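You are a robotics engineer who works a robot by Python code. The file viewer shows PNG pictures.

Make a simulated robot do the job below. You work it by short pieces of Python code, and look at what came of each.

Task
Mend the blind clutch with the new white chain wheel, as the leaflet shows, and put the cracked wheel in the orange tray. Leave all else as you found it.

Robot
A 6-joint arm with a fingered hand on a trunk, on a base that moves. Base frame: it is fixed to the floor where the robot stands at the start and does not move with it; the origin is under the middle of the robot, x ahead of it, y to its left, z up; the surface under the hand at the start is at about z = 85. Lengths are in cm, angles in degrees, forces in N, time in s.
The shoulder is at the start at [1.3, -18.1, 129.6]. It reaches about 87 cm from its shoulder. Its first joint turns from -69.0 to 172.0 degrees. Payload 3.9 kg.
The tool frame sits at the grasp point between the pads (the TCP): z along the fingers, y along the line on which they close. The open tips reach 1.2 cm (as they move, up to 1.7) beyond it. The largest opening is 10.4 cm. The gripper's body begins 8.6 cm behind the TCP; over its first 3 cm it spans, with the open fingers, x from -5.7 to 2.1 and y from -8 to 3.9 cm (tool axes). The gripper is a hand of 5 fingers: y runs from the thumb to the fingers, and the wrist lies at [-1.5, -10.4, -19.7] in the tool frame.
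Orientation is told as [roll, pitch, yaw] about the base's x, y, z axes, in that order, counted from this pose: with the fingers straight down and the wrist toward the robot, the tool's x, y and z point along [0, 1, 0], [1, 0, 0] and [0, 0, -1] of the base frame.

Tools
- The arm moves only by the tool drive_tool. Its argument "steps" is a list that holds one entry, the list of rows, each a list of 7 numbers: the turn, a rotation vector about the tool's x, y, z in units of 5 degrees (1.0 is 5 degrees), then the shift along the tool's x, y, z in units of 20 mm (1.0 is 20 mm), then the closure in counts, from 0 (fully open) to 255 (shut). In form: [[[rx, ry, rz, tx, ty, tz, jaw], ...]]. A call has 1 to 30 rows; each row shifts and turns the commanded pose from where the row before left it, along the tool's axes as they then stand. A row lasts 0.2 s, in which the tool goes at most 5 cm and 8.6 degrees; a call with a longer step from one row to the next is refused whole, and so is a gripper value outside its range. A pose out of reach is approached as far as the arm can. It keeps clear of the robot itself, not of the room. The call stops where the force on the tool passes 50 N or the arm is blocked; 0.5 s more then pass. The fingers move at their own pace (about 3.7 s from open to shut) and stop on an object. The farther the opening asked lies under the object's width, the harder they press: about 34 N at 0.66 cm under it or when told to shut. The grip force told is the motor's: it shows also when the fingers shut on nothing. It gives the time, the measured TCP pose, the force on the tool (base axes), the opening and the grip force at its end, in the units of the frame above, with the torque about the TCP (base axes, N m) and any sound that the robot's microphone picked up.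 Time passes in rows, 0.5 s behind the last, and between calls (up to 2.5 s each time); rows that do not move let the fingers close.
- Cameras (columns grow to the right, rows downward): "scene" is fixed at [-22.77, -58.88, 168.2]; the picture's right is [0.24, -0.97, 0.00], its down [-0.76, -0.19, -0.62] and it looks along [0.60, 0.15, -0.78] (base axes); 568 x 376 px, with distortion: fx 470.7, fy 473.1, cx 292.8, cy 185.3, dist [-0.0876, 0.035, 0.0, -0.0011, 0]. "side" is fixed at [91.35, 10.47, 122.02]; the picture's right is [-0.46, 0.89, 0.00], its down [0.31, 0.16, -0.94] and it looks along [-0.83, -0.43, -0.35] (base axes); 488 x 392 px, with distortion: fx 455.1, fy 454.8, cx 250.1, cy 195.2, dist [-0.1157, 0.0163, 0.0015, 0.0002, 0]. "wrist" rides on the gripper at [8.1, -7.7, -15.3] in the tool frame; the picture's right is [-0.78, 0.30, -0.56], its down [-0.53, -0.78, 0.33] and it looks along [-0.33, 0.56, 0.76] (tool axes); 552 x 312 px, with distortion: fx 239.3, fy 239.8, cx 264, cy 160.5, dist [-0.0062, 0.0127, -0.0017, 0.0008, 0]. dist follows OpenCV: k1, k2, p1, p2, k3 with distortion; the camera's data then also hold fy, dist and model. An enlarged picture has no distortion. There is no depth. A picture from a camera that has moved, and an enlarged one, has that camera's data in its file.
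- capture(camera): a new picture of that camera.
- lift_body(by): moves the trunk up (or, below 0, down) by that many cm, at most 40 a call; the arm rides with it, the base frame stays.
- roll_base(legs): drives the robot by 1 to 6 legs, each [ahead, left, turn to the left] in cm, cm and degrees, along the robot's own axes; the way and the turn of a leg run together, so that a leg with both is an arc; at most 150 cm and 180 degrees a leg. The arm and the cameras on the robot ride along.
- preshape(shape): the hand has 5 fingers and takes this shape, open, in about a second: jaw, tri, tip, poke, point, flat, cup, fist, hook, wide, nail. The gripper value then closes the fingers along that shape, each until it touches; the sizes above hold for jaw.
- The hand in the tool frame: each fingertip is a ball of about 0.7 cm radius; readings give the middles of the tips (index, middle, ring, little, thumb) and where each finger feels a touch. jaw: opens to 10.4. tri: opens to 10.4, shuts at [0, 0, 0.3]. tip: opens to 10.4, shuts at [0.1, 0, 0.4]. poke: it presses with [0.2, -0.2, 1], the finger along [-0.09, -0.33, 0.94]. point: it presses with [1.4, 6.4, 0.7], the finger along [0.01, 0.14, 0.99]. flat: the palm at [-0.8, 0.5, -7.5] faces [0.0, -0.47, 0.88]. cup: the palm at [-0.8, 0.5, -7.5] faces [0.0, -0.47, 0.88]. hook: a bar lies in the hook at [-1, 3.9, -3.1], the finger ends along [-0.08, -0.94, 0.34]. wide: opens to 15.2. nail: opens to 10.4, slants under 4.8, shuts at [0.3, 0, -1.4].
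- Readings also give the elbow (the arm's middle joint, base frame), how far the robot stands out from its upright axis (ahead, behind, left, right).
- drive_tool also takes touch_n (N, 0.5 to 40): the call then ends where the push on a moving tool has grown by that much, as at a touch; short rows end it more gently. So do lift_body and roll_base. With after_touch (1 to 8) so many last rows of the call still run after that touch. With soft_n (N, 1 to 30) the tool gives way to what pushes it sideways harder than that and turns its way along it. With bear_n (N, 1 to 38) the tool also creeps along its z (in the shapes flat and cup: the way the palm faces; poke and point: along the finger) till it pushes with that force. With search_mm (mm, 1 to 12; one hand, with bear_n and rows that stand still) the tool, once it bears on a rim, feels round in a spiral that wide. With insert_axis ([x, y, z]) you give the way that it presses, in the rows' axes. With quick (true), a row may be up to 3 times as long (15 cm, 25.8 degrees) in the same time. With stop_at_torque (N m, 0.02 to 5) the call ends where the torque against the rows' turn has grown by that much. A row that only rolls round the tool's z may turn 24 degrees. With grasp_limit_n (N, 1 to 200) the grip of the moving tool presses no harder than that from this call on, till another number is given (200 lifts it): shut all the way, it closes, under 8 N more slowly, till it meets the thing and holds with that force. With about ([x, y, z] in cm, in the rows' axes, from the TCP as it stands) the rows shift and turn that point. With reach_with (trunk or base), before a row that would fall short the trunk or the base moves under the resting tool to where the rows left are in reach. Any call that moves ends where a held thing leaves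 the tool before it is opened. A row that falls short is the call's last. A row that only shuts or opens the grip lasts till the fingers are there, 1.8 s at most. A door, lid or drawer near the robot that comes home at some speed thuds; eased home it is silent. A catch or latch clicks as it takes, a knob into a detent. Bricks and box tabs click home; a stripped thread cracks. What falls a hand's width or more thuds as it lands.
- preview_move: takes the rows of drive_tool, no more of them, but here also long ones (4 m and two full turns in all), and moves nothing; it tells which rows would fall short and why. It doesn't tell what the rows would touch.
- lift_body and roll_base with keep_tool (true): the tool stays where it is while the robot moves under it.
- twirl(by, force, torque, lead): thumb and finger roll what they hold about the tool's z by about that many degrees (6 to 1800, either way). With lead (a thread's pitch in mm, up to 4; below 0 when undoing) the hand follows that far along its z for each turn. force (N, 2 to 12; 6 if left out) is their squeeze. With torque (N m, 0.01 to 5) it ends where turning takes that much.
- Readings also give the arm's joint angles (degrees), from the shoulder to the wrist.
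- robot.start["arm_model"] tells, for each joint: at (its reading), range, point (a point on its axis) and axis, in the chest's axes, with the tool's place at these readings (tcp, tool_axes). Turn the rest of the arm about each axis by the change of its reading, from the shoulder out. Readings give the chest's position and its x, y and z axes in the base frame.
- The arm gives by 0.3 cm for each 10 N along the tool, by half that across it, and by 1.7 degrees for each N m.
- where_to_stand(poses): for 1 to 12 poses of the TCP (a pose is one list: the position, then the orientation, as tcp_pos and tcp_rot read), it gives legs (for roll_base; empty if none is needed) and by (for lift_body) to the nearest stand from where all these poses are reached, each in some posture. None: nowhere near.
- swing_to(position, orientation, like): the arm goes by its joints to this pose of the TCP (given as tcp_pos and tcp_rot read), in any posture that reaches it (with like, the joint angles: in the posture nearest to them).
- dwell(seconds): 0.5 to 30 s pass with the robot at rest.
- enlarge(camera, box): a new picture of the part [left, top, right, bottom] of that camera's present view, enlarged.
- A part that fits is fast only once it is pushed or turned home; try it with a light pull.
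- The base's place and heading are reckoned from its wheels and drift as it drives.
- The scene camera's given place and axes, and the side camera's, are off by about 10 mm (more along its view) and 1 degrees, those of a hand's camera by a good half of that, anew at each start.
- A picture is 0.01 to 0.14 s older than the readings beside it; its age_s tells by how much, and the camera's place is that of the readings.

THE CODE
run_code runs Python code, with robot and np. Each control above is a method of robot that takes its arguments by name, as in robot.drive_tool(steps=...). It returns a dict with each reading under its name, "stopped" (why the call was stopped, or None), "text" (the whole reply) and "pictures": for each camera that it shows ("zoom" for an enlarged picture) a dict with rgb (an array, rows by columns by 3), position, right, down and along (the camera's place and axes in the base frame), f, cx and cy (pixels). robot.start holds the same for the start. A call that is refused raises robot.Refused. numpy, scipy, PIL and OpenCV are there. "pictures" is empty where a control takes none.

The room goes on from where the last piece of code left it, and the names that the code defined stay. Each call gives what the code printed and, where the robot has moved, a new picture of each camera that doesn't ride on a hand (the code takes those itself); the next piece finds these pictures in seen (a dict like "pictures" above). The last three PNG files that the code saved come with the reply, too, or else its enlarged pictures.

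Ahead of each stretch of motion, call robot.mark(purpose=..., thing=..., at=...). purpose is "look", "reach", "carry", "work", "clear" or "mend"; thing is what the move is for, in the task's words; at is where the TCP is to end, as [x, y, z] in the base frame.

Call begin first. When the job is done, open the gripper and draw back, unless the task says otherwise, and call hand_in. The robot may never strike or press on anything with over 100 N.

Request:
begin()

```text
The code runs in /workdir/runs/start0.
clock: 0.0
tcp_pos: [46.04, -21.25, 107.26]
tcp_rot: [0.0, 0.1, 0.1]
ft_force: [0.1, 0.0, 0.3]
moment: [-0.01, -0.02, -0.03]
width: 10.36
gripper_force: 0.1
shape: jaw
fingertips: [[0.58, 5.74, 0.24], [-1.12, 5.85, 0.35], [-2.73, 5.94, 0.01], [-4.32, 5.78, -2.0], [-0.04, -5.93, 0.24]]
joint angles: [28.5, 29.5, 0.0, 119.6, -149.5, 106.7, -165.4]
elbow: [17.38, -34.57, 105.48]
trunk travel left (down, up): [-39.8, 5.9]
robot x, y, heading: [0.56, 0.18, 0.0]
stands out: [53.9, 28.4, 28.4, 41.8]
chest position: [-2.56, -0.4, 129.5]
chest axes: [[0.9999, 0.0, -0.0111], [0.0, 1.0, 0.0028], [0.0111, -0.0028, 0.9999]]
at 0 s; pictures: scene, side
```

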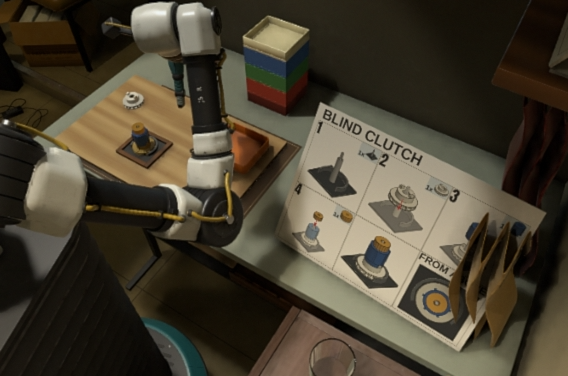

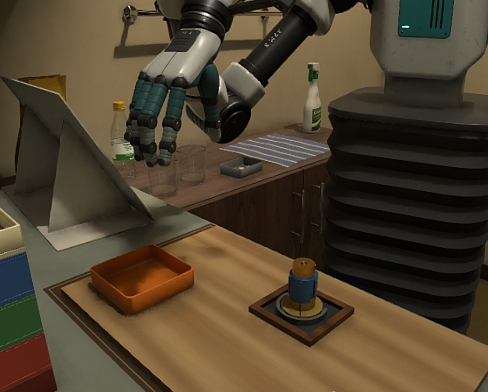

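```python
from PIL import Image
def sv(p,name): Image.fromarray(p['rgb']).save(name)
r=robot.enlarge(camera='scene',box=[270,90,550,360]); sv(r['pictures']['zoom'],'a.png'); print(r['pictures']['zoom']['rgb'].shape)
r=robot.enlarge(camera='scene',box=[100,80,190,175]); sv(r['pictures']['zoom'],'b.png')
r=robot.enlarge(camera='side',box=[245,245,360,350]); sv(r['pictures']['zoom'],'c.png')
print(robot.start.keys()); print(robot.start['arm_model']); print(r['text'])
```

```text
(377, 568, 3)
dict_keys(['stopped', 'text', 'clock', 'tcp_pos', 'tcp_rot', 'ft_force', 'moment', 'width', 'gripper_force', 'shape', 'fingertips', 'joint angles', 'elbow', 'trunk travel left (down, up)', 'robot x, y, heading', 'stands out', 'chest position', 'chest axes', 'pictures', 'arm_model'])
{'at': [28.49, 29.55, 0.0, 119.56, -149.53, 106.66, -165.37], 'range': [[-66.0, 170.0], [-23.0, 147.0], [0.0, 0.0], [2.0, 144.0], [-164.0, 164.0], [-115.0, 115.0], [-172.0, 172.0]], 'point': [[3.89, -10.8, 0.14], [3.89, -17.77, 0.16], [8.02, -22.69, -7.42], [20.27, -34.16, -23.66], [28.06, -33.06, -17.26], [38.35, -22.03, -1.92], [41.71, -22.05, -6.28]], 'axis': [[0.0, -1.0, 0.0028], [-0.8785, -0.0013, -0.4778], [0.0, 0.0, 0.0], [-0.2356, -0.8687, 0.4356], [0.5592, 0.2454, 0.7919], [-0.1999, 0.9669, -0.1585], [0.6106, -0.0036, -0.792]], 'slides': [False, False, False, False, False, False, False], 'tcp': [49.01, -20.62, -21.54], 'tool_axes': [[0.0001, 1.0, -0.0044], [0.9999, -0.0001, 0.011], [0.011, -0.0044, -0.9999]]}
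3.63 times; it has an f, cx and cy of its own
at 0 s; pictures: a.png, b.png, c.png
```

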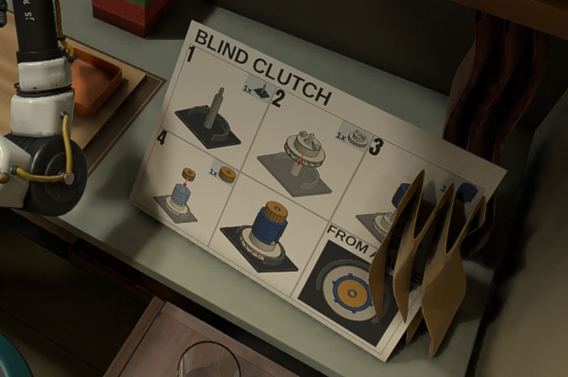

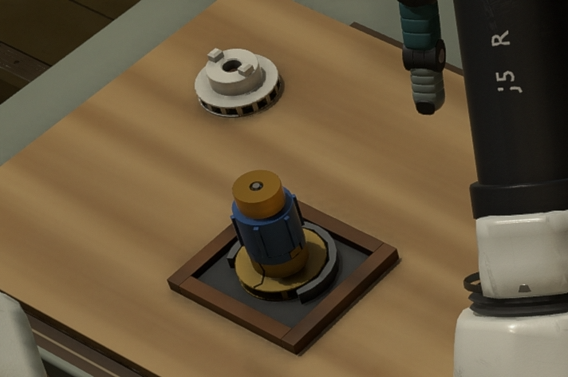

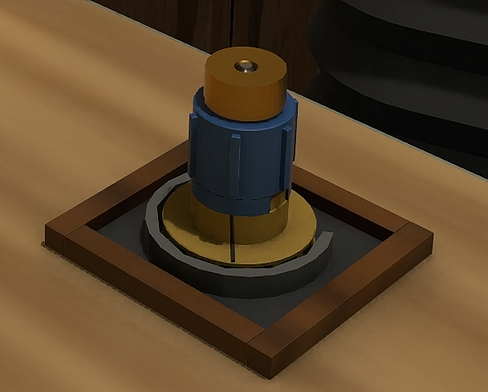

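```python
def enl(cam,box):
    r=robot.enlarge(camera=cam,box=box); return r['pictures']['zoom']
def up(a,s=2): 
    import cv2
    return cv2.resize(a,None,fx=s,fy=s,interpolation=cv2.INTER_CUBIC)
def bright(a,g=0.7): return (255*(a/255.)**g).astype(np.uint8)
ps=[enl('scene',b)['rgb'] for b in ([295,135,390,205],[365,170,460,240],[280,195,370,260],[330,225,420,300],[430,200,530,275],[390,255,485,340])]
Image.fromarray(bright(np.vstack([np.hstack(ps[0:2]),np.hstack(ps[2:4])]))).save('a.png')
Image.fromarray(bright(np.hstack(ps[4:6]))).save('b.png')
r=robot.capture(camera='wrist'); print(r['text']); p=r['pictures']['wrist']; Image.fromarray(up(p['rgb'])).save('c.png'); print({k:v for k,v in p.items() if k!='rgb'})
```

```text
taken
{'position': array([ 38.59, -13.08, 122.59]), 'right': array([ 0.2965, -0.7761,  0.5566]), 'down': array([-0.7779, -0.5344, -0.3306]), 'along': array([ 0.554 , -0.335 , -0.7622]), 'f': 239.3, 'cx': 264.0, 'cy': 160.5, 'fy': 239.8, 'dist': array([-0.0062,  0.0127, -0.0017,  0.0008,  0.    ]), 'model': 'radial', 'age_s': 0.018}
at 0 s; pictures: a.png, b.png, c.png
```

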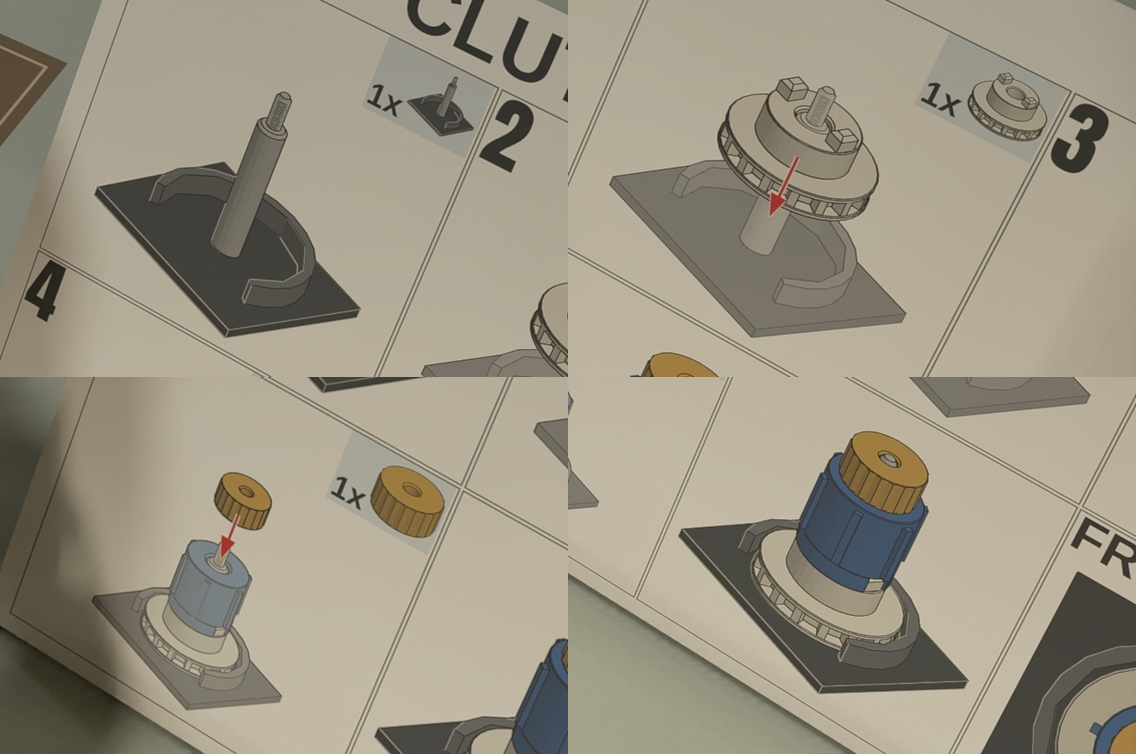

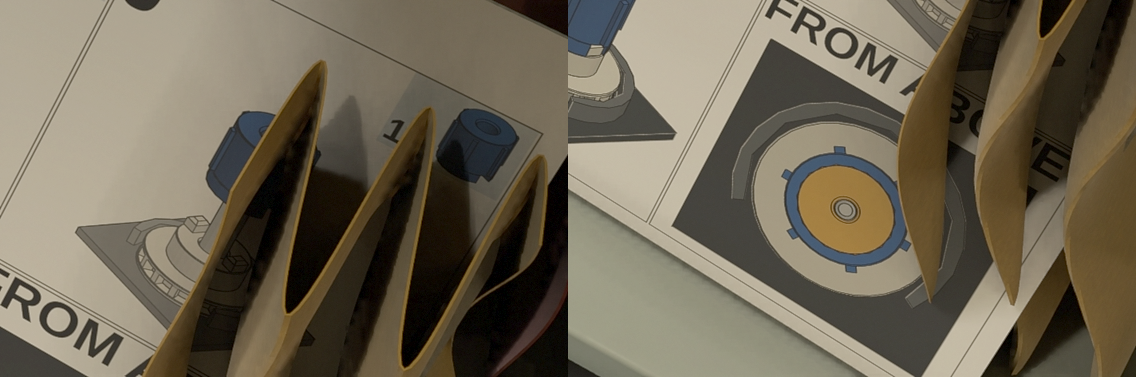

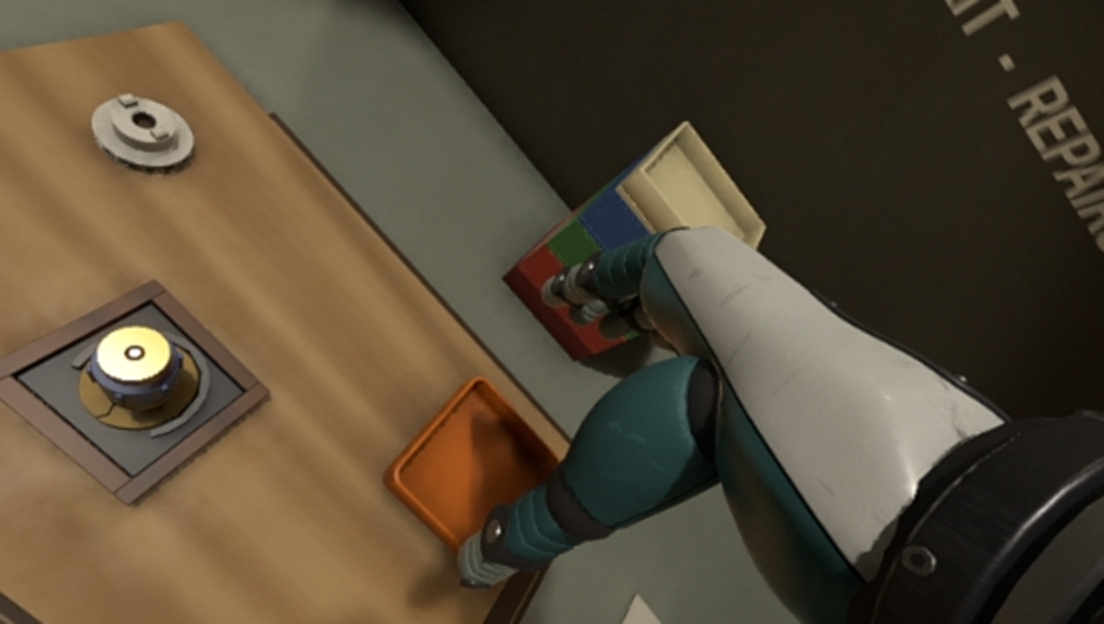

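```python
Z={}
Z['sc_c']=enl('scene',[112,118,176,172]); Z['sc_w']=enl('scene',[108,82,158,118])
Z['si_c']=enl('side',[265,250,340,330])
Z['wr_c']=enl('wrist',[20,150,120,230]); Z['wr_w']=enl('wrist',[35,40,110,95])
for k,p in Z.items(): print(k,p['rgb'].shape,{a:b for a,b in p.items() if a!='rgb'})
Image.fromarray(np.vstack([up(bright(Z['sc_c']['rgb'])),up(bright(Z['sc_w']['rgb']))])).save('a.png')
Image.fromarray(up(bright(Z['si_c']['rgb']))).save('b.png')
Image.fromarray(np.vstack([up(Z['wr_c']['rgb']),up(Z['wr_w']['rgb'])])).save('c.png')
```

```text
sc_c (377, 568, 3) {'position': array([-22.77, -58.88, 168.2 ]), 'right': array([ 0.2415, -0.9704,  0.    ]), 'down': array([-0.7616, -0.1895, -0.6197]), 'along': array([ 0.6014,  0.1497, -0.7848]), 'f': 3248.1, 'cx': 1320.7, 'cy': 468.1, 'age_s': 0.073}
sc_w (377, 568, 3) {'position': array([-22.77, -58.88, 168.2 ]), 'right': array([ 0.2415, -0.9704,  0.    ]), 'down': array([-0.7616, -0.1895, -0.6197]), 'along': array([ 0.6014,  0.1497, -0.7848]), 'f': 4800.6, 'cx': 1933.7, 'cy': 1064.9, 'age_s': 0.073}
si_c (392, 488, 3) {'position': array([ 91.35,  10.47, 122.02]), 'right': array([-0.4633,  0.8862,  0.    ]), 'down': array([ 0.3143,  0.1643, -0.935 ]), 'along': array([-0.8286, -0.4332, -0.3546]), 'f': 2180.3, 'cx': -10.3, 'cy': -263.4, 'age_s': 0.119}
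wr_c (315, 552, 3) {'position': array([ 38.59, -13.08, 122.59]), 'right': array([ 0.2965, -0.7761,  0.5566]), 'down': array([-0.7779, -0.5344, -0.3306]), 'along': array([ 0.554 , -0.335 , -0.7622]), 'f': 940.1, 'cx': 1036.2, 'cy': 40.6, 'age_s': 0.018}
wr_w (315, 552, 3) {'position': array([ 38.59, -13.08, 122.59]), 'right': array([ 0.2965, -0.7761,  0.5566]), 'down': array([-0.7779, -0.5344, -0.3306]), 'along': array([ 0.554 , -0.335 , -0.7622]), 'f': 1365.0, 'cx': 1364.4, 'cy': 682.8, 'age_s': 0.018}
at 0 s; pictures: a.png, b.png, c.png
```

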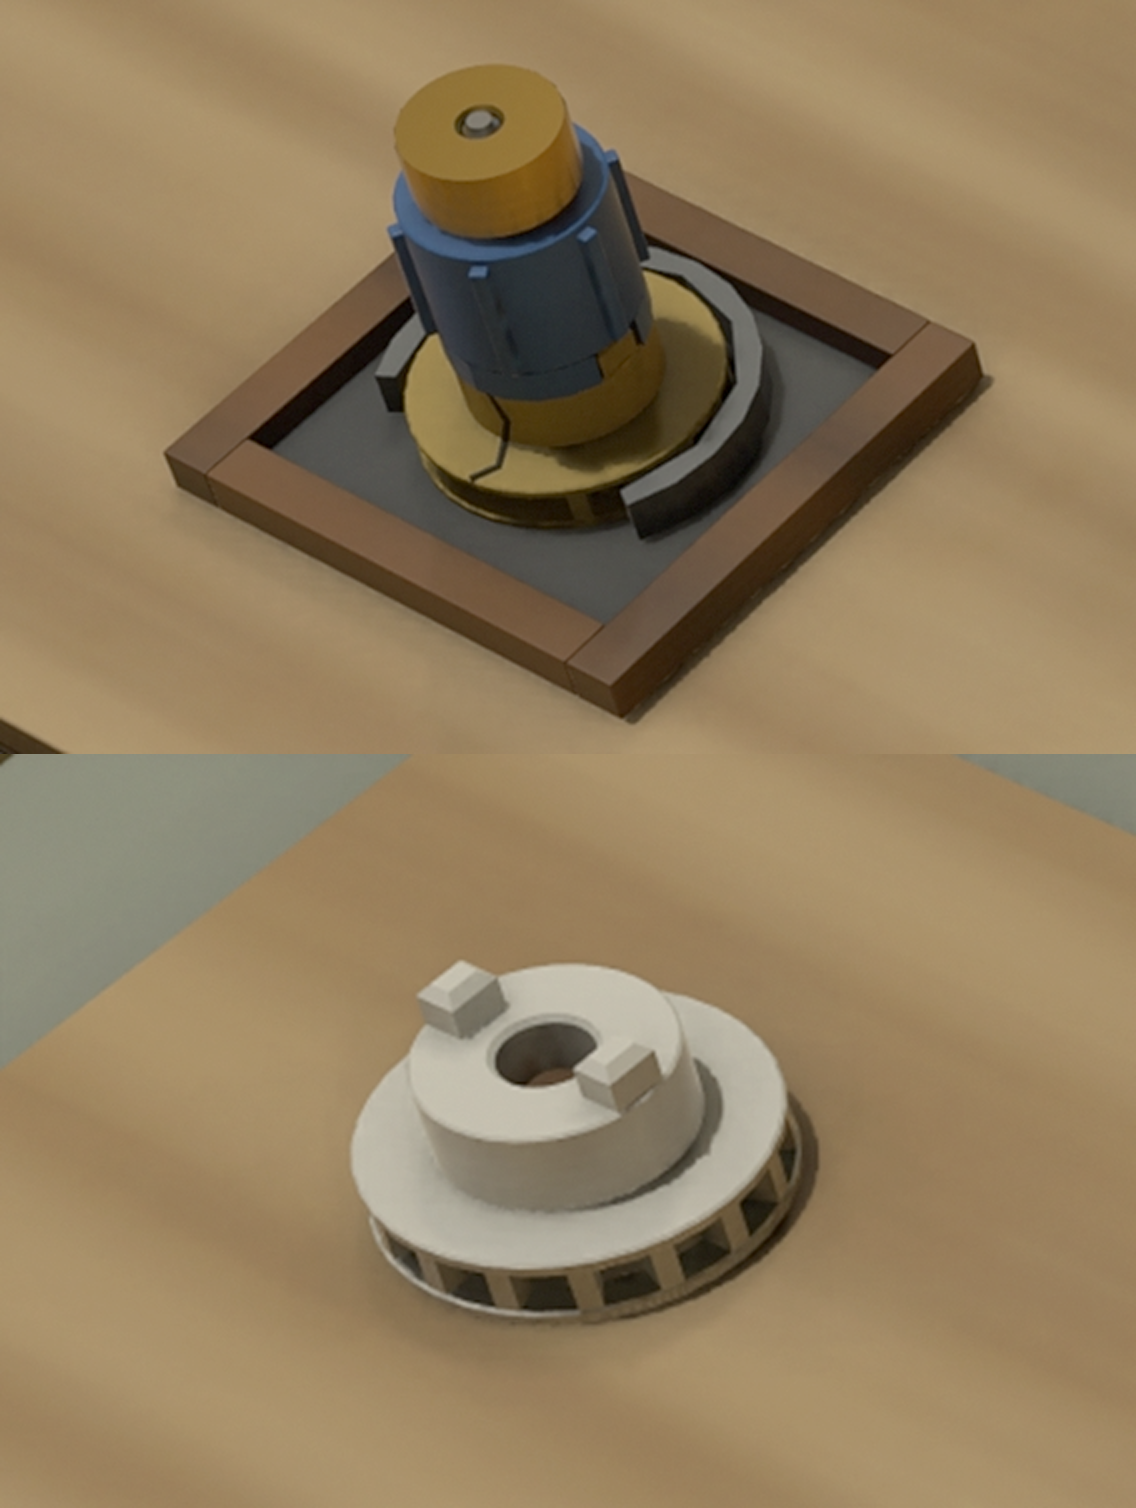

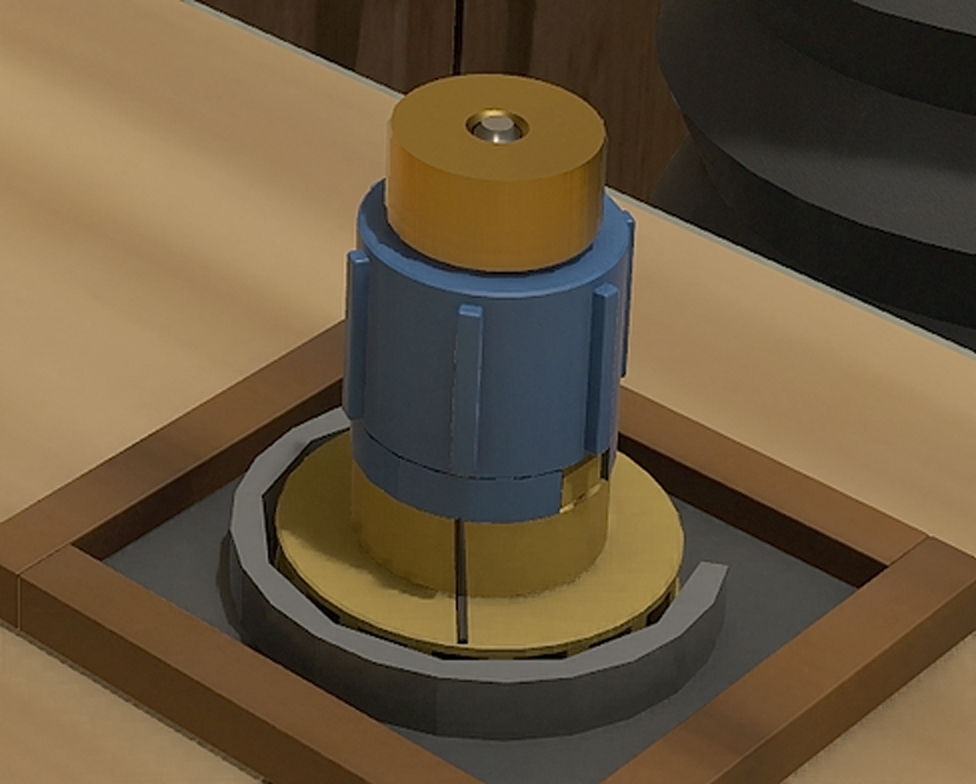

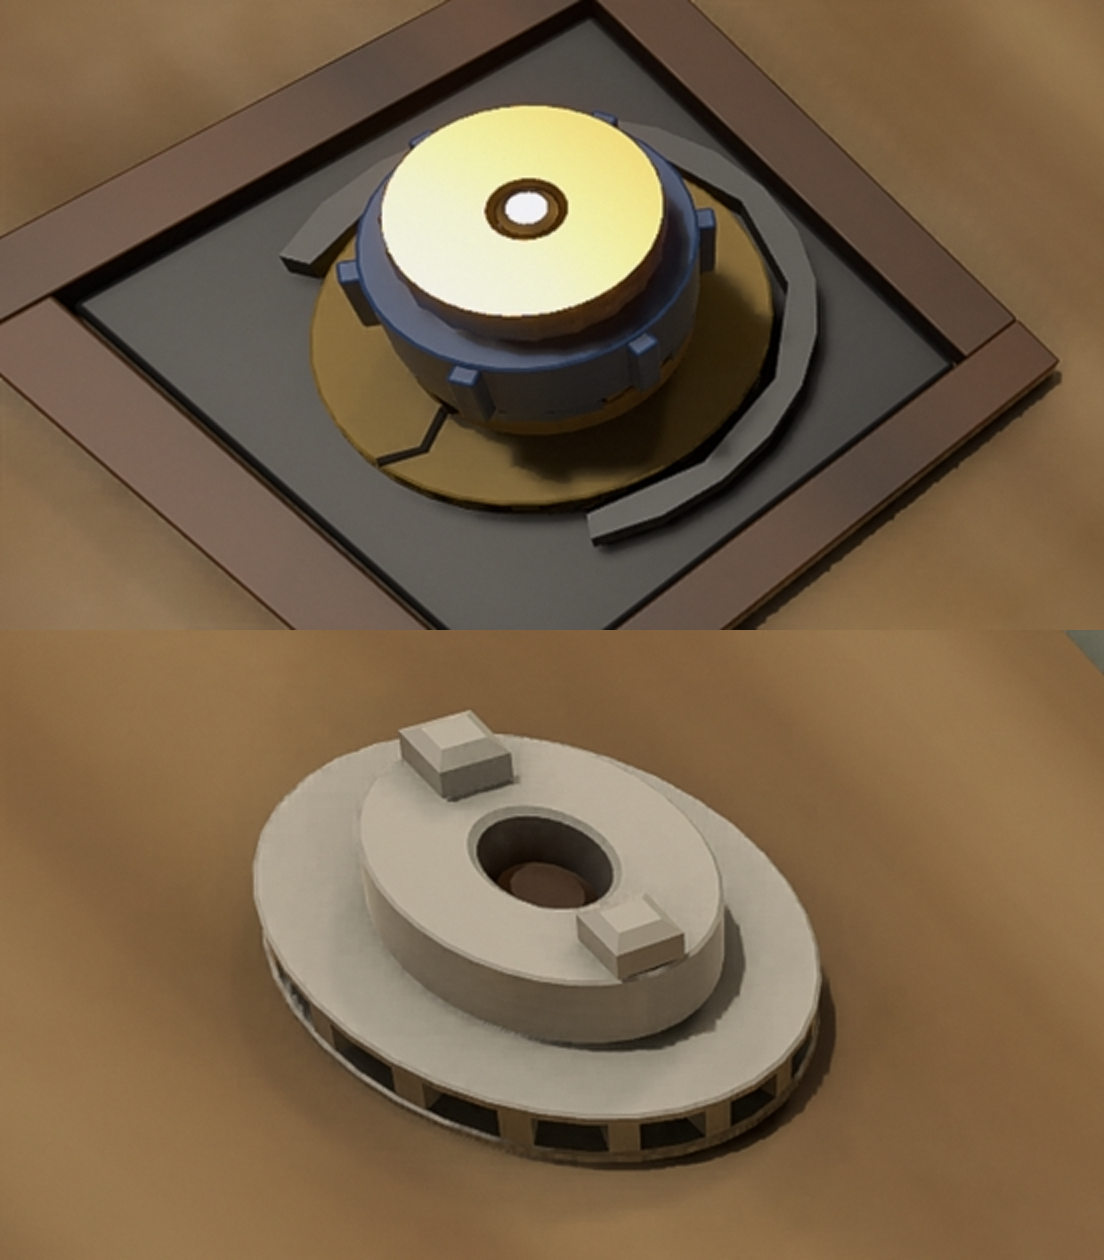

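```python
import cv2
from scipy.spatial.transform import Rotation as Rot
from scipy.optimize import least_squares
np.set_printoptions(precision=2,suppress=True,linewidth=150)
def ray(p,u,v,s=1):
    u=(u+.5)/s-.5; v=(v+.5)/s-.5
    if 'dist' in p:
        K=np.array([[p['f'],0,p['cx']],[0,p['fy'],p['cy']],[0,0,1]])
        x,y=cv2.undistortPoints(np.array([[[u,v]]],float),K,np.array(p['dist'])).ravel()
    else: x,y=(u-p['cx'])/p['f'],(v-p['cy'])/p['f']
    d=p['right']*x+p['down']*y+p['along']; return np.array(p['position'],float),d/np.linalg.norm(d)
def tri(rs):
    A=sum(np.eye(3)-np.outer(d,d) for o,d in rs); b=sum((np.eye(3)-np.outer(d,d))@o for o,d in rs)
    X=np.linalg.solve(A,b); return X,np.array([np.linalg.norm(np.cross(X-o,d)) for o,d in rs])
def onz(r,z): o,d=r; return o+d*(z-o[2])/d[2]
print('pin',tri([ray(Z['sc_c'],480,120,2),ray(Z['si_c'],497,123,2),ray(Z['wr_c'],526,208,2)]))
print('guard end +y',tri([ray(Z['sc_c'],376,375,2),ray(Z['si_c'],728,566,2),ray(Z['wr_c'],281,256,2)]))
print('frame +x-y',tri([ray(Z['sc_c'],974,342,2),ray(Z['wr_c'],1057,361,2)]))
print('wheel hole',tri([ray(Z['sc_w'],546,1050-754,2),ray(Z['wr_w'],544,857-630,2)]))
print('lug1',tri([ray(Z['sc_w'],458,981-754,2),ray(Z['wr_w'],452,733-630,2)]))
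print('lug2',tri([ray(Z['sc_w'],614,1054-754,2),ray(Z['wr_w'],628,917-630,2)]))
for k,pts in dict(si_c=[(388,128),(606,128),(358,230),(630,230),(352,500),(607,500),(275,540),(683,540),(497,180),(497,271),(497,296),(497,478),(497,521),(490,597),(490,648)]).items():
    for q in pts: print(q, ray(Z[k],*q,2)[1])
print(robot.start['text'])
Z['si_f']=enl('side',[240,245,364,355]); Z['wr_f']=enl('wrist',[0,130,150,262]); Z['si_t']=enl('side',[80,225,205,325]);Z['wr_t']=enl('wrist',[170,170,300,290]);Z['sc_t']=enl('scene',[200,100,310,190])
Image.fromarray(np.vstack([up(bright(Z['si_f']['rgb'])),up(bright(Z['si_t']['rgb']))])).save('a.png')
Image.fromarray(np.vstack([up(Z['wr_f']['rgb']),up(Z['wr_t']['rgb'])])).save('b.png')
Image.fromarray(up(Z['sc_t']['rgb'])).save('c.png')
```

```text
pin (array([43.63, -6.62, 93.53]), array([1.09, 0.38, 0.99]))
guard end +y (array([42.9 , -3.34, 87.28]), array([1.08, 0.38, 1.04]))
frame +x-y (array([ 47.15, -12.23,  85.57]), array([0.96, 0.96]))
wheel hole (array([60.56,  5.51, 85.03]), array([0.9, 0.9]))
lug1 (array([61.42,  7.21, 85.05]), array([0.86, 0.86]))
lug2 (array([59.97,  4.04, 85.82]), array([0.91, 0.91]))
(388, 128) [-0.81 -0.32 -0.49]
(606, 128) [-0.83 -0.28 -0.48]
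(358, 230) [-0.8  -0.32 -0.51]
(630, 230) [-0.82 -0.27 -0.5 ]
(352, 500) [-0.77 -0.31 -0.56]
(607, 500) [-0.79 -0.26 -0.55]
(275, 540) [-0.76 -0.32 -0.57]
(683, 540) [-0.79 -0.24 -0.56]
(497, 180) [-0.82 -0.3  -0.5 ]
(497, 271) [-0.81 -0.29 -0.51]
(497, 296) [-0.8  -0.29 -0.52]
(497, 478) [-0.79 -0.28 -0.55]
(497, 521) [-0.78 -0.28 -0.56]
(490, 597) [-0.77 -0.28 -0.57]
(490, 648) [-0.77 -0.27 -0.58]
clock: 0.0
tcp_pos: [46.04, -21.25, 107.26]
tcp_rot: [0.0, 0.1, 0.1]
ft_force: [0.1, 0.0, 0.3]
moment: [-0.01, -0.02, -0.03]
width: 10.36
gripper_force: 0.1
shape: jaw
fingertips: [[0.58, 5.74, 0.24], [-1.12, 5.85, 0.35], [-2.73, 5.94, 0.01], [-4.32, 5.78, -2.0], [-0.04, -5.93, 0.24]]
joint angles: [28.5, 29.5, 0.0, 119.6, -149.5, 106.7, -165.4]
elbow: [17.38, -34.57, 105.48]
trunk travel left (down, up): [-39.8, 5.9]
robot x, y, heading: [0.56, 0.18, 0.0]
stands out: [53.9, 28.4, 28.4, 41.8]
chest position: [-2.56, -0.4, 129.5]
chest axes: [[0.9999, 0.0, -0.0111], [0.0, 1.0, 0.0028], [0.0111, -0.0028, 0.9999]]
at 0 s; pictures: a.png, b.png, c.png
```

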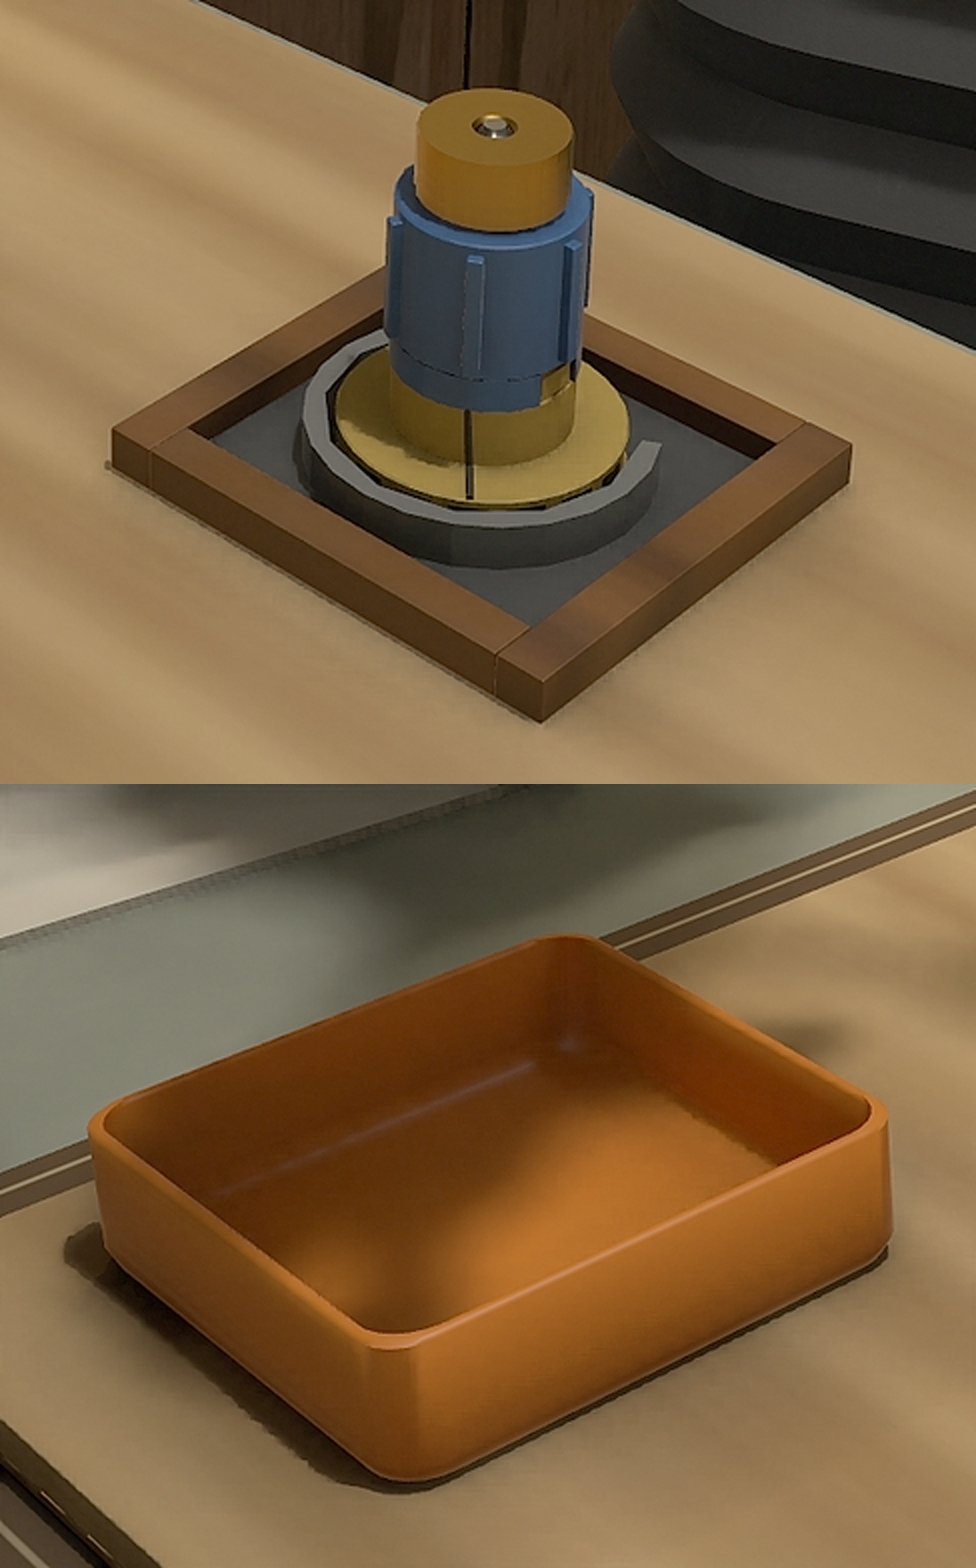

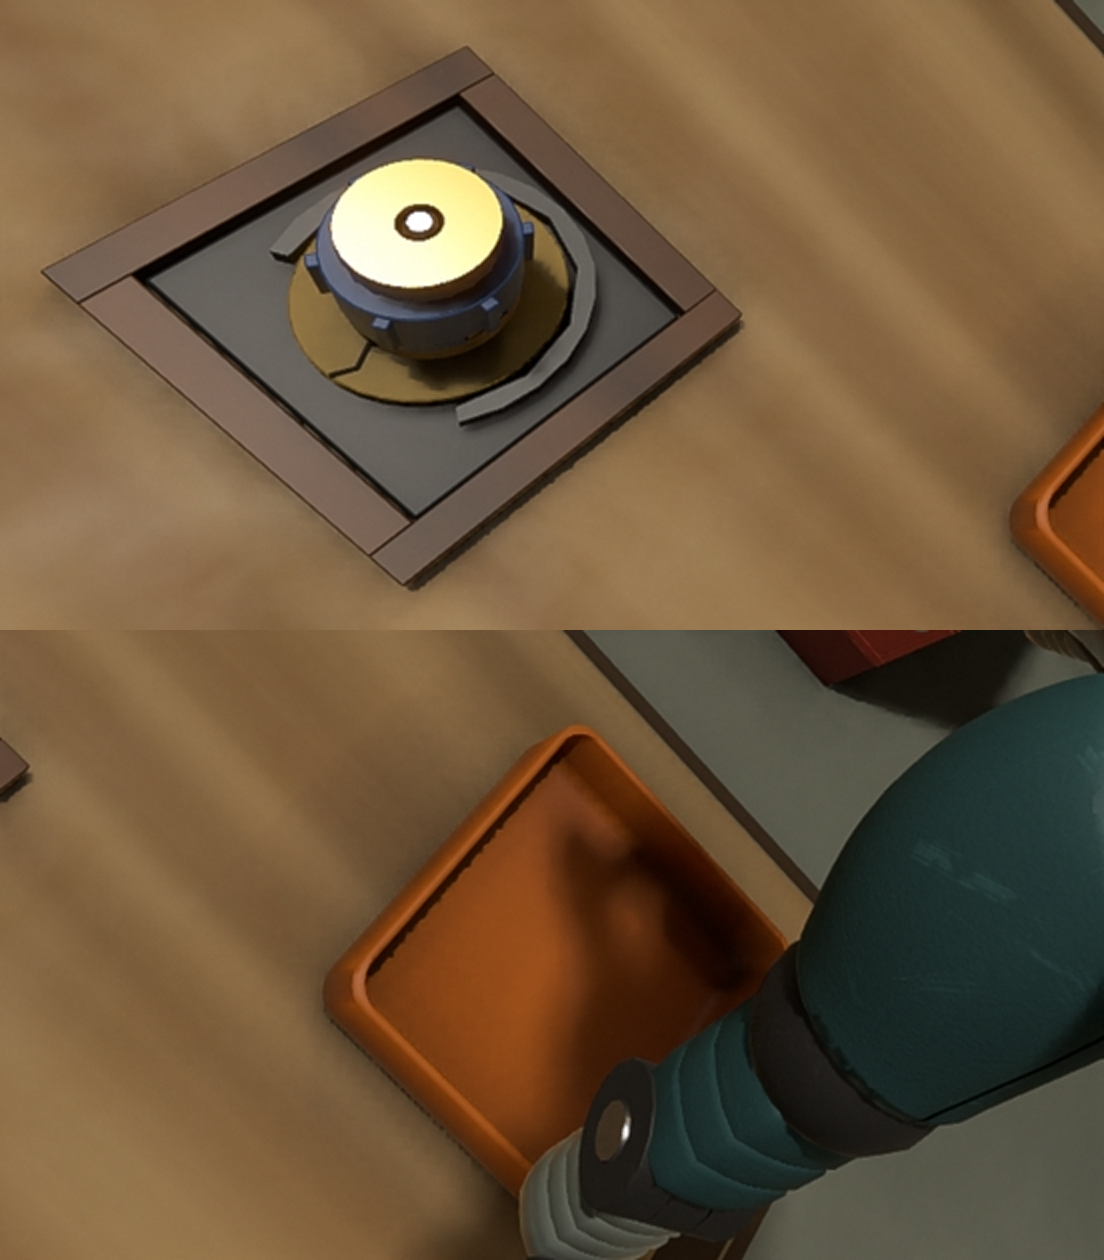

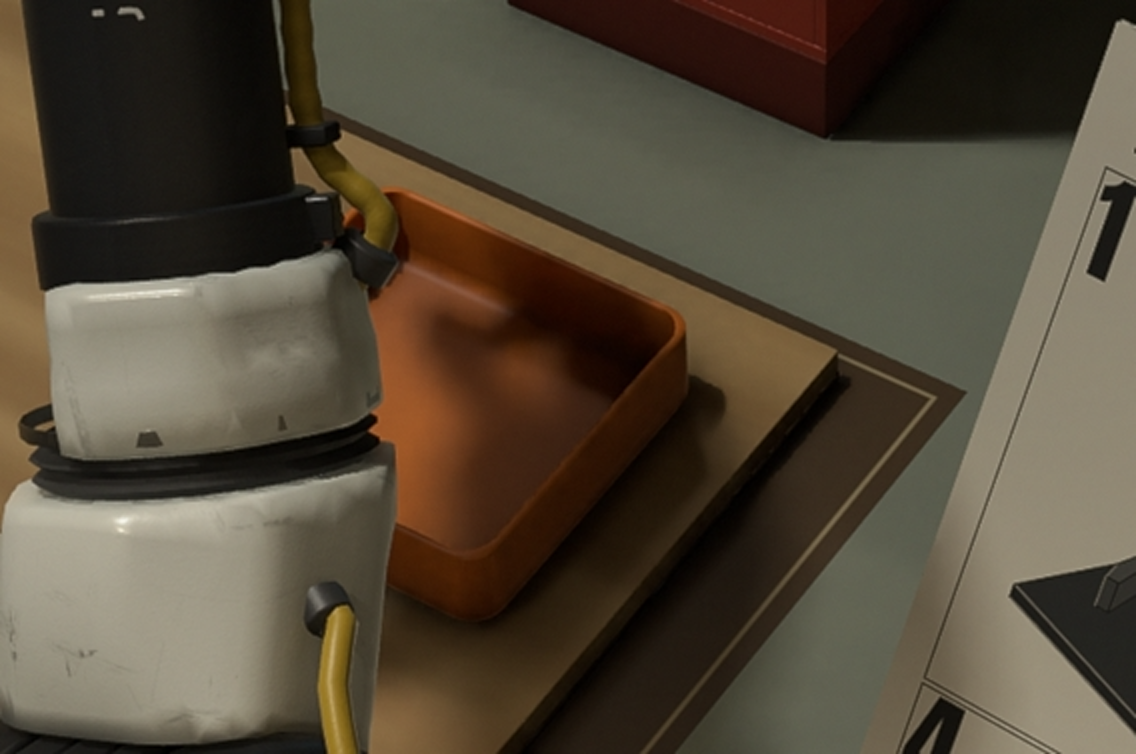

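```python
R0=np.array([[0,1,0],[1,0,0],[0,0,-1]],float).T
def Rof(rot): return Rot.from_euler('xyz',rot,degrees=True).as_matrix()@R0
def tips(r): return np.array(r['tcp_pos'])+np.array(r['fingertips'])@Rof(r['tcp_rot']).T
def proj(p,X,s=1):
    X=np.atleast_2d(X)-p['position']; x=X@p['right']/(X@p['along']); y=X@p['down']/(X@p['along'])
    if 'dist' in p:
        k1,k2,p1,p2,k3=p['dist']; r2=x*x+y*y; f=1+k1*r2+k2*r2**2
        x,y=x*f+2*p1*x*y+p2*(r2+2*x*x),y*f+p1*(r2+2*y*y)+2*p2*x*y
    return (np.c_[p['f']*x+p['cx'],p.get('fy',p['f'])*y+p['cy']]+.5)*s-.5
T0=tips(robot.start); print(T0)
Z['si_h']=enl('side',[115,100,235,180]); Z['sc_h']=enl('scene',[155,70,215,115]); Z['wr_h']=enl('wrist',[250,115,330,180]); Z['wr_h2']=enl('wrist',[205,245,285,305])
ims=[]
for k in ['si_h','sc_h','wr_h','wr_h2']:
    p=Z[k]; im=up(bright(p['rgb']))
    for X in T0:
        u=proj(p,X,2)[0]; rr=0.7*2*p['f']/((X-p['position'])@p['along']); cv2.circle(im,tuple(int(round(a)) for a in u),int(rr),(255,0,0),1); print(k,u,rr)
    ims.append(im)
Image.fromarray(ims[0]).save('a.png');Image.fromarray(ims[1]).save('b.png');Image.fromarray(np.vstack(ims[2:])).save('c.png')
```

```text
[[ 51.78 -20.66 107.01]
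 [ 51.89 -22.36 106.9 ]
 [ 51.98 -23.97 107.24]
 [ 51.83 -25.56 109.25]
 [ 40.11 -21.3  107.03]]
si_h [445.16 592.29] 49.314917532462054
si_h [345.29 585.73] 48.67159891763676
si_h [251.17 550.06] 48.21098431822979
si_h [160.85 400.14] 48.11668931080292
si_h [836.29 408.33] 41.34978979928129
sc_h [ 857.79 -140.38] 54.92520698296853
sc_h [ 987.96 -118.55] 54.98107079810166
sc_h [1106.71 -126.04] 55.23432720607913
sc_h [1203.12 -232.99] 56.330871607835405
sc_h [555.24 460.84] 59.20733862145109
wr_h [419.98 327.41] 74.83135500820161
wr_h [549.79 419.72] 72.4436735530294
wr_h [695.68 488.89] 71.3873009736161
wr_h [962.57 523.95] 74.95813246344737
wr_h [  25.15 1695.73] 105.16794850871547
wr_h2 [  881.41 -1004.9 ] 80.59356270650757
wr_h2 [1021.22 -905.48] 78.02202360956758
wr_h2 [1178.34 -830.98] 76.88430761189456
wr_h2 [1465.78 -793.22] 80.73010235339758
wr_h2 [456.17 468.78] 113.2661522956915
at 0 s; pictures: a.png, b.png, c.png
```

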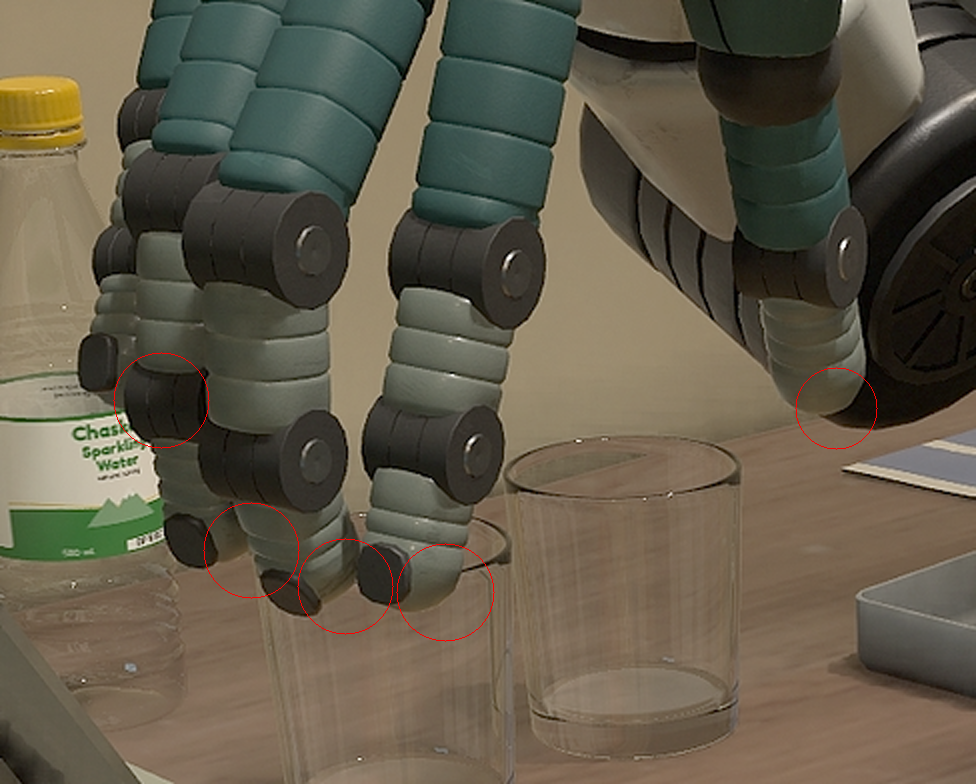

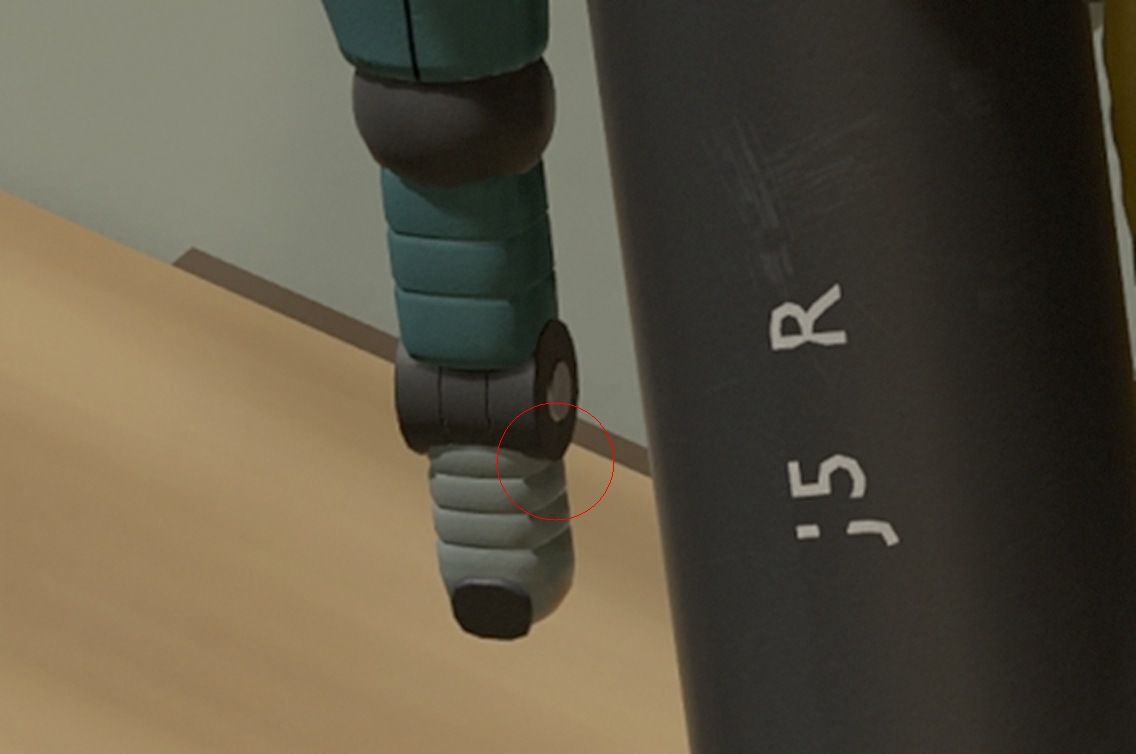

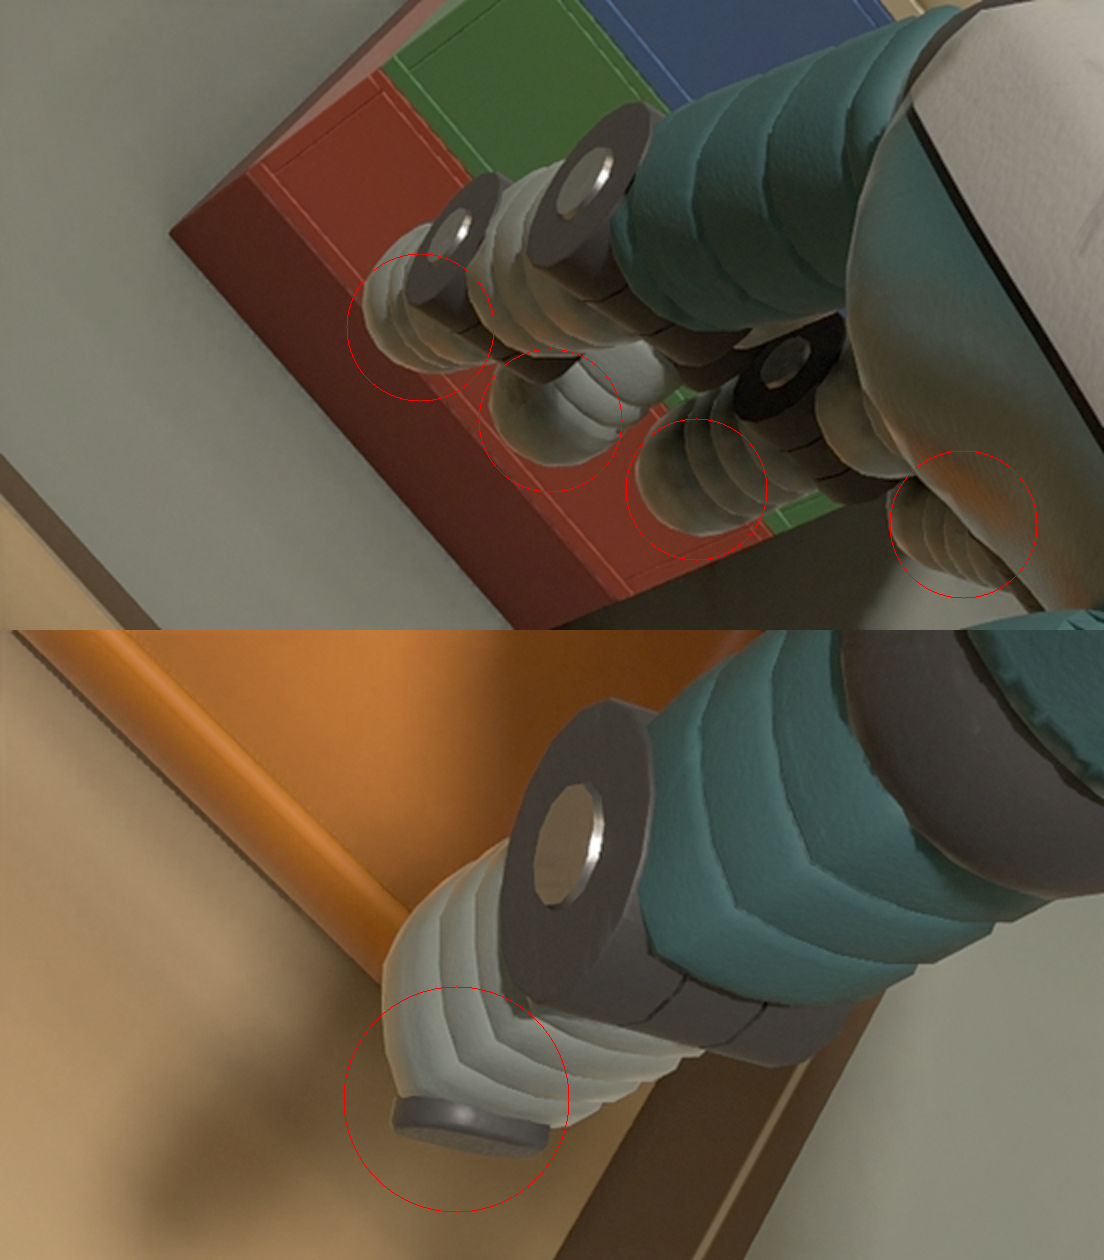

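```python
OBS=[]  # cam, pic, name or known xyz, u, v (2x), sigma cm
def ob(k,name,u,v,sig=0.03):
    cam={'sc':0,'si':1,'wr':2}[k[:2]]; OBS.append((cam,Z[k],name,u,v,sig))
for k,n,u,v in [('sc_c','pin',480,120),('si_c','pin',497,123),('wr_c','pin',526,208),
 ('sc_c','g1',376,375),('si_c','g1',728,566),('wr_c','g1',281,256),
 ('sc_c','fA',974,342),('sc_c','fB',611,686),('sc_c','fC',164,454),
 ('si_f','fA',112,430),('si_f','fD',544,683),('si_f','fC',851,443),
 ('wr_f','fA',742,315),('wr_f','fB',405,585),('wr_f','fC',41,271),('wr_f','fD',467,46),
 ('sc_w','lug1',458,981-754),('wr_w','lug1',452,733-630),('sc_w','lug2',614,1054-754),('wr_w','lug2',628,917-630),
 ('sc_w','hole',546,1050-754),('wr_w','hole',544,857-630)]: ob(k,n,u,v)
for i,q in enumerate([(414,566),(305,566),(205,522),(112,360),(815,368)]): ob('si_h',T0[i],*q,sig=0.15)
ob('sc_h',T0[4],506,570,0.12)
for i,q in enumerate([(430,298),(556,398),(702,468)]): ob('wr_h',T0[i],*q,sig=0.12)
ob('wr_h2',T0[4],492,385,0.12)
CP=np.zeros((3,6))
def corr(p,c):
    M=np.c_[p['right'],p['down'],p['along']]; q=dict(p); q['position']=p['position']+M@c[:3]
    M2=M@Rot.from_rotvec(np.radians(c[3:])).as_matrix(); q['right'],q['down'],q['along']=M2.T; return q
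def C(k): return corr(Z[k],CP[{'sc':0,'si':1,'wr':2}[k[:2]]])
EXTRA=[]
def BA():
    global CP,P
    names=sorted({o[2] for o in OBS if isinstance(o[2],str)})
    X0=[tri([ray(o[1],o[3],o[4],2) for o in OBS if isinstance(o[2],str) and o[2]==n])[0] for n in names]
    sg=np.array([[.6,.6,1,.6,.6,.6]]*2+[[.35,.35,.55,.35,.35,.35]])
    def f(x,v=False):
        cp=x[:18].reshape(3,6); P=dict(zip(names,x[18:].reshape(-1,3))); res=list((cp/sg).ravel())
        for cam,p,n,u,w,s in OBS:
            q=corr(p,cp[cam]); X=P[n] if isinstance(n,str) else n
            e=(proj(q,X,2)[0]-[u,w])/2/p['f']*((X-q['position'])@q['along']); res+=list(e/s)
            if v and np.linalg.norm(e/s)>2: print(cam,n,e)
        zs=[P[k][2] for k in('fA','fB','fC','fD')]; res+=[(z-np.mean(zs))/.02 for z in zs]
        res+=[(P['lug1'][2]-P['lug2'][2])/.02]
        for g in EXTRA: res+=list(g(P))
        return np.array(res)
    s=least_squares(f,np.r_[CP.ravel(),np.ravel(X0)]); f(s.x,True)
    CP=s.x[:18].reshape(3,6); P=dict(zip(names,s.x[18:].reshape(-1,3)))
    sd=np.sqrt(np.diag(np.linalg.inv(s.jac.T@s.jac)))[18:].reshape(-1,3)
    print('cost',s.cost,len(s.fun)-len(s.x)); print(CP)
    for n,d in zip(names,sd): print(n,P[n],d)
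BA()
print(np.mean([P[k] for k in('fA','fB','fC','fD')],0))
```

```text
cost 7.004384225216189 42
[[-0.05 -0.48  0.23  0.58  0.43 -0.24]
 [ 0.   -0.04  1.29 -0.42  0.27  0.14]
 [-0.11  0.21 -0.6  -0.04 -0.13  0.05]]
fA [ 46.92 -12.7   87.35] [0.1  0.1  0.16]
fB [ 38.16 -10.02  87.35] [0.12 0.12 0.17]
fC [41.1  -0.46 87.35] [0.13 0.16 0.17]
fD [49.9  -3.18 87.35] [0.13 0.14 0.17]
g1 [43.31 -3.39 87.79] [0.12 0.14 0.17]
hole [58.43  3.37 88.86] [0.26 0.25 0.32]
lug1 [58.88  4.67 89.33] [0.26 0.26 0.31]
lug2 [58.09  2.16 89.33] [0.25 0.23 0.3 ]
pin [44.04 -6.6  93.88] [0.1  0.12 0.13]
[44.02 -6.59 87.35]
at 0 s; pictures: none, as the robot has not moved
```

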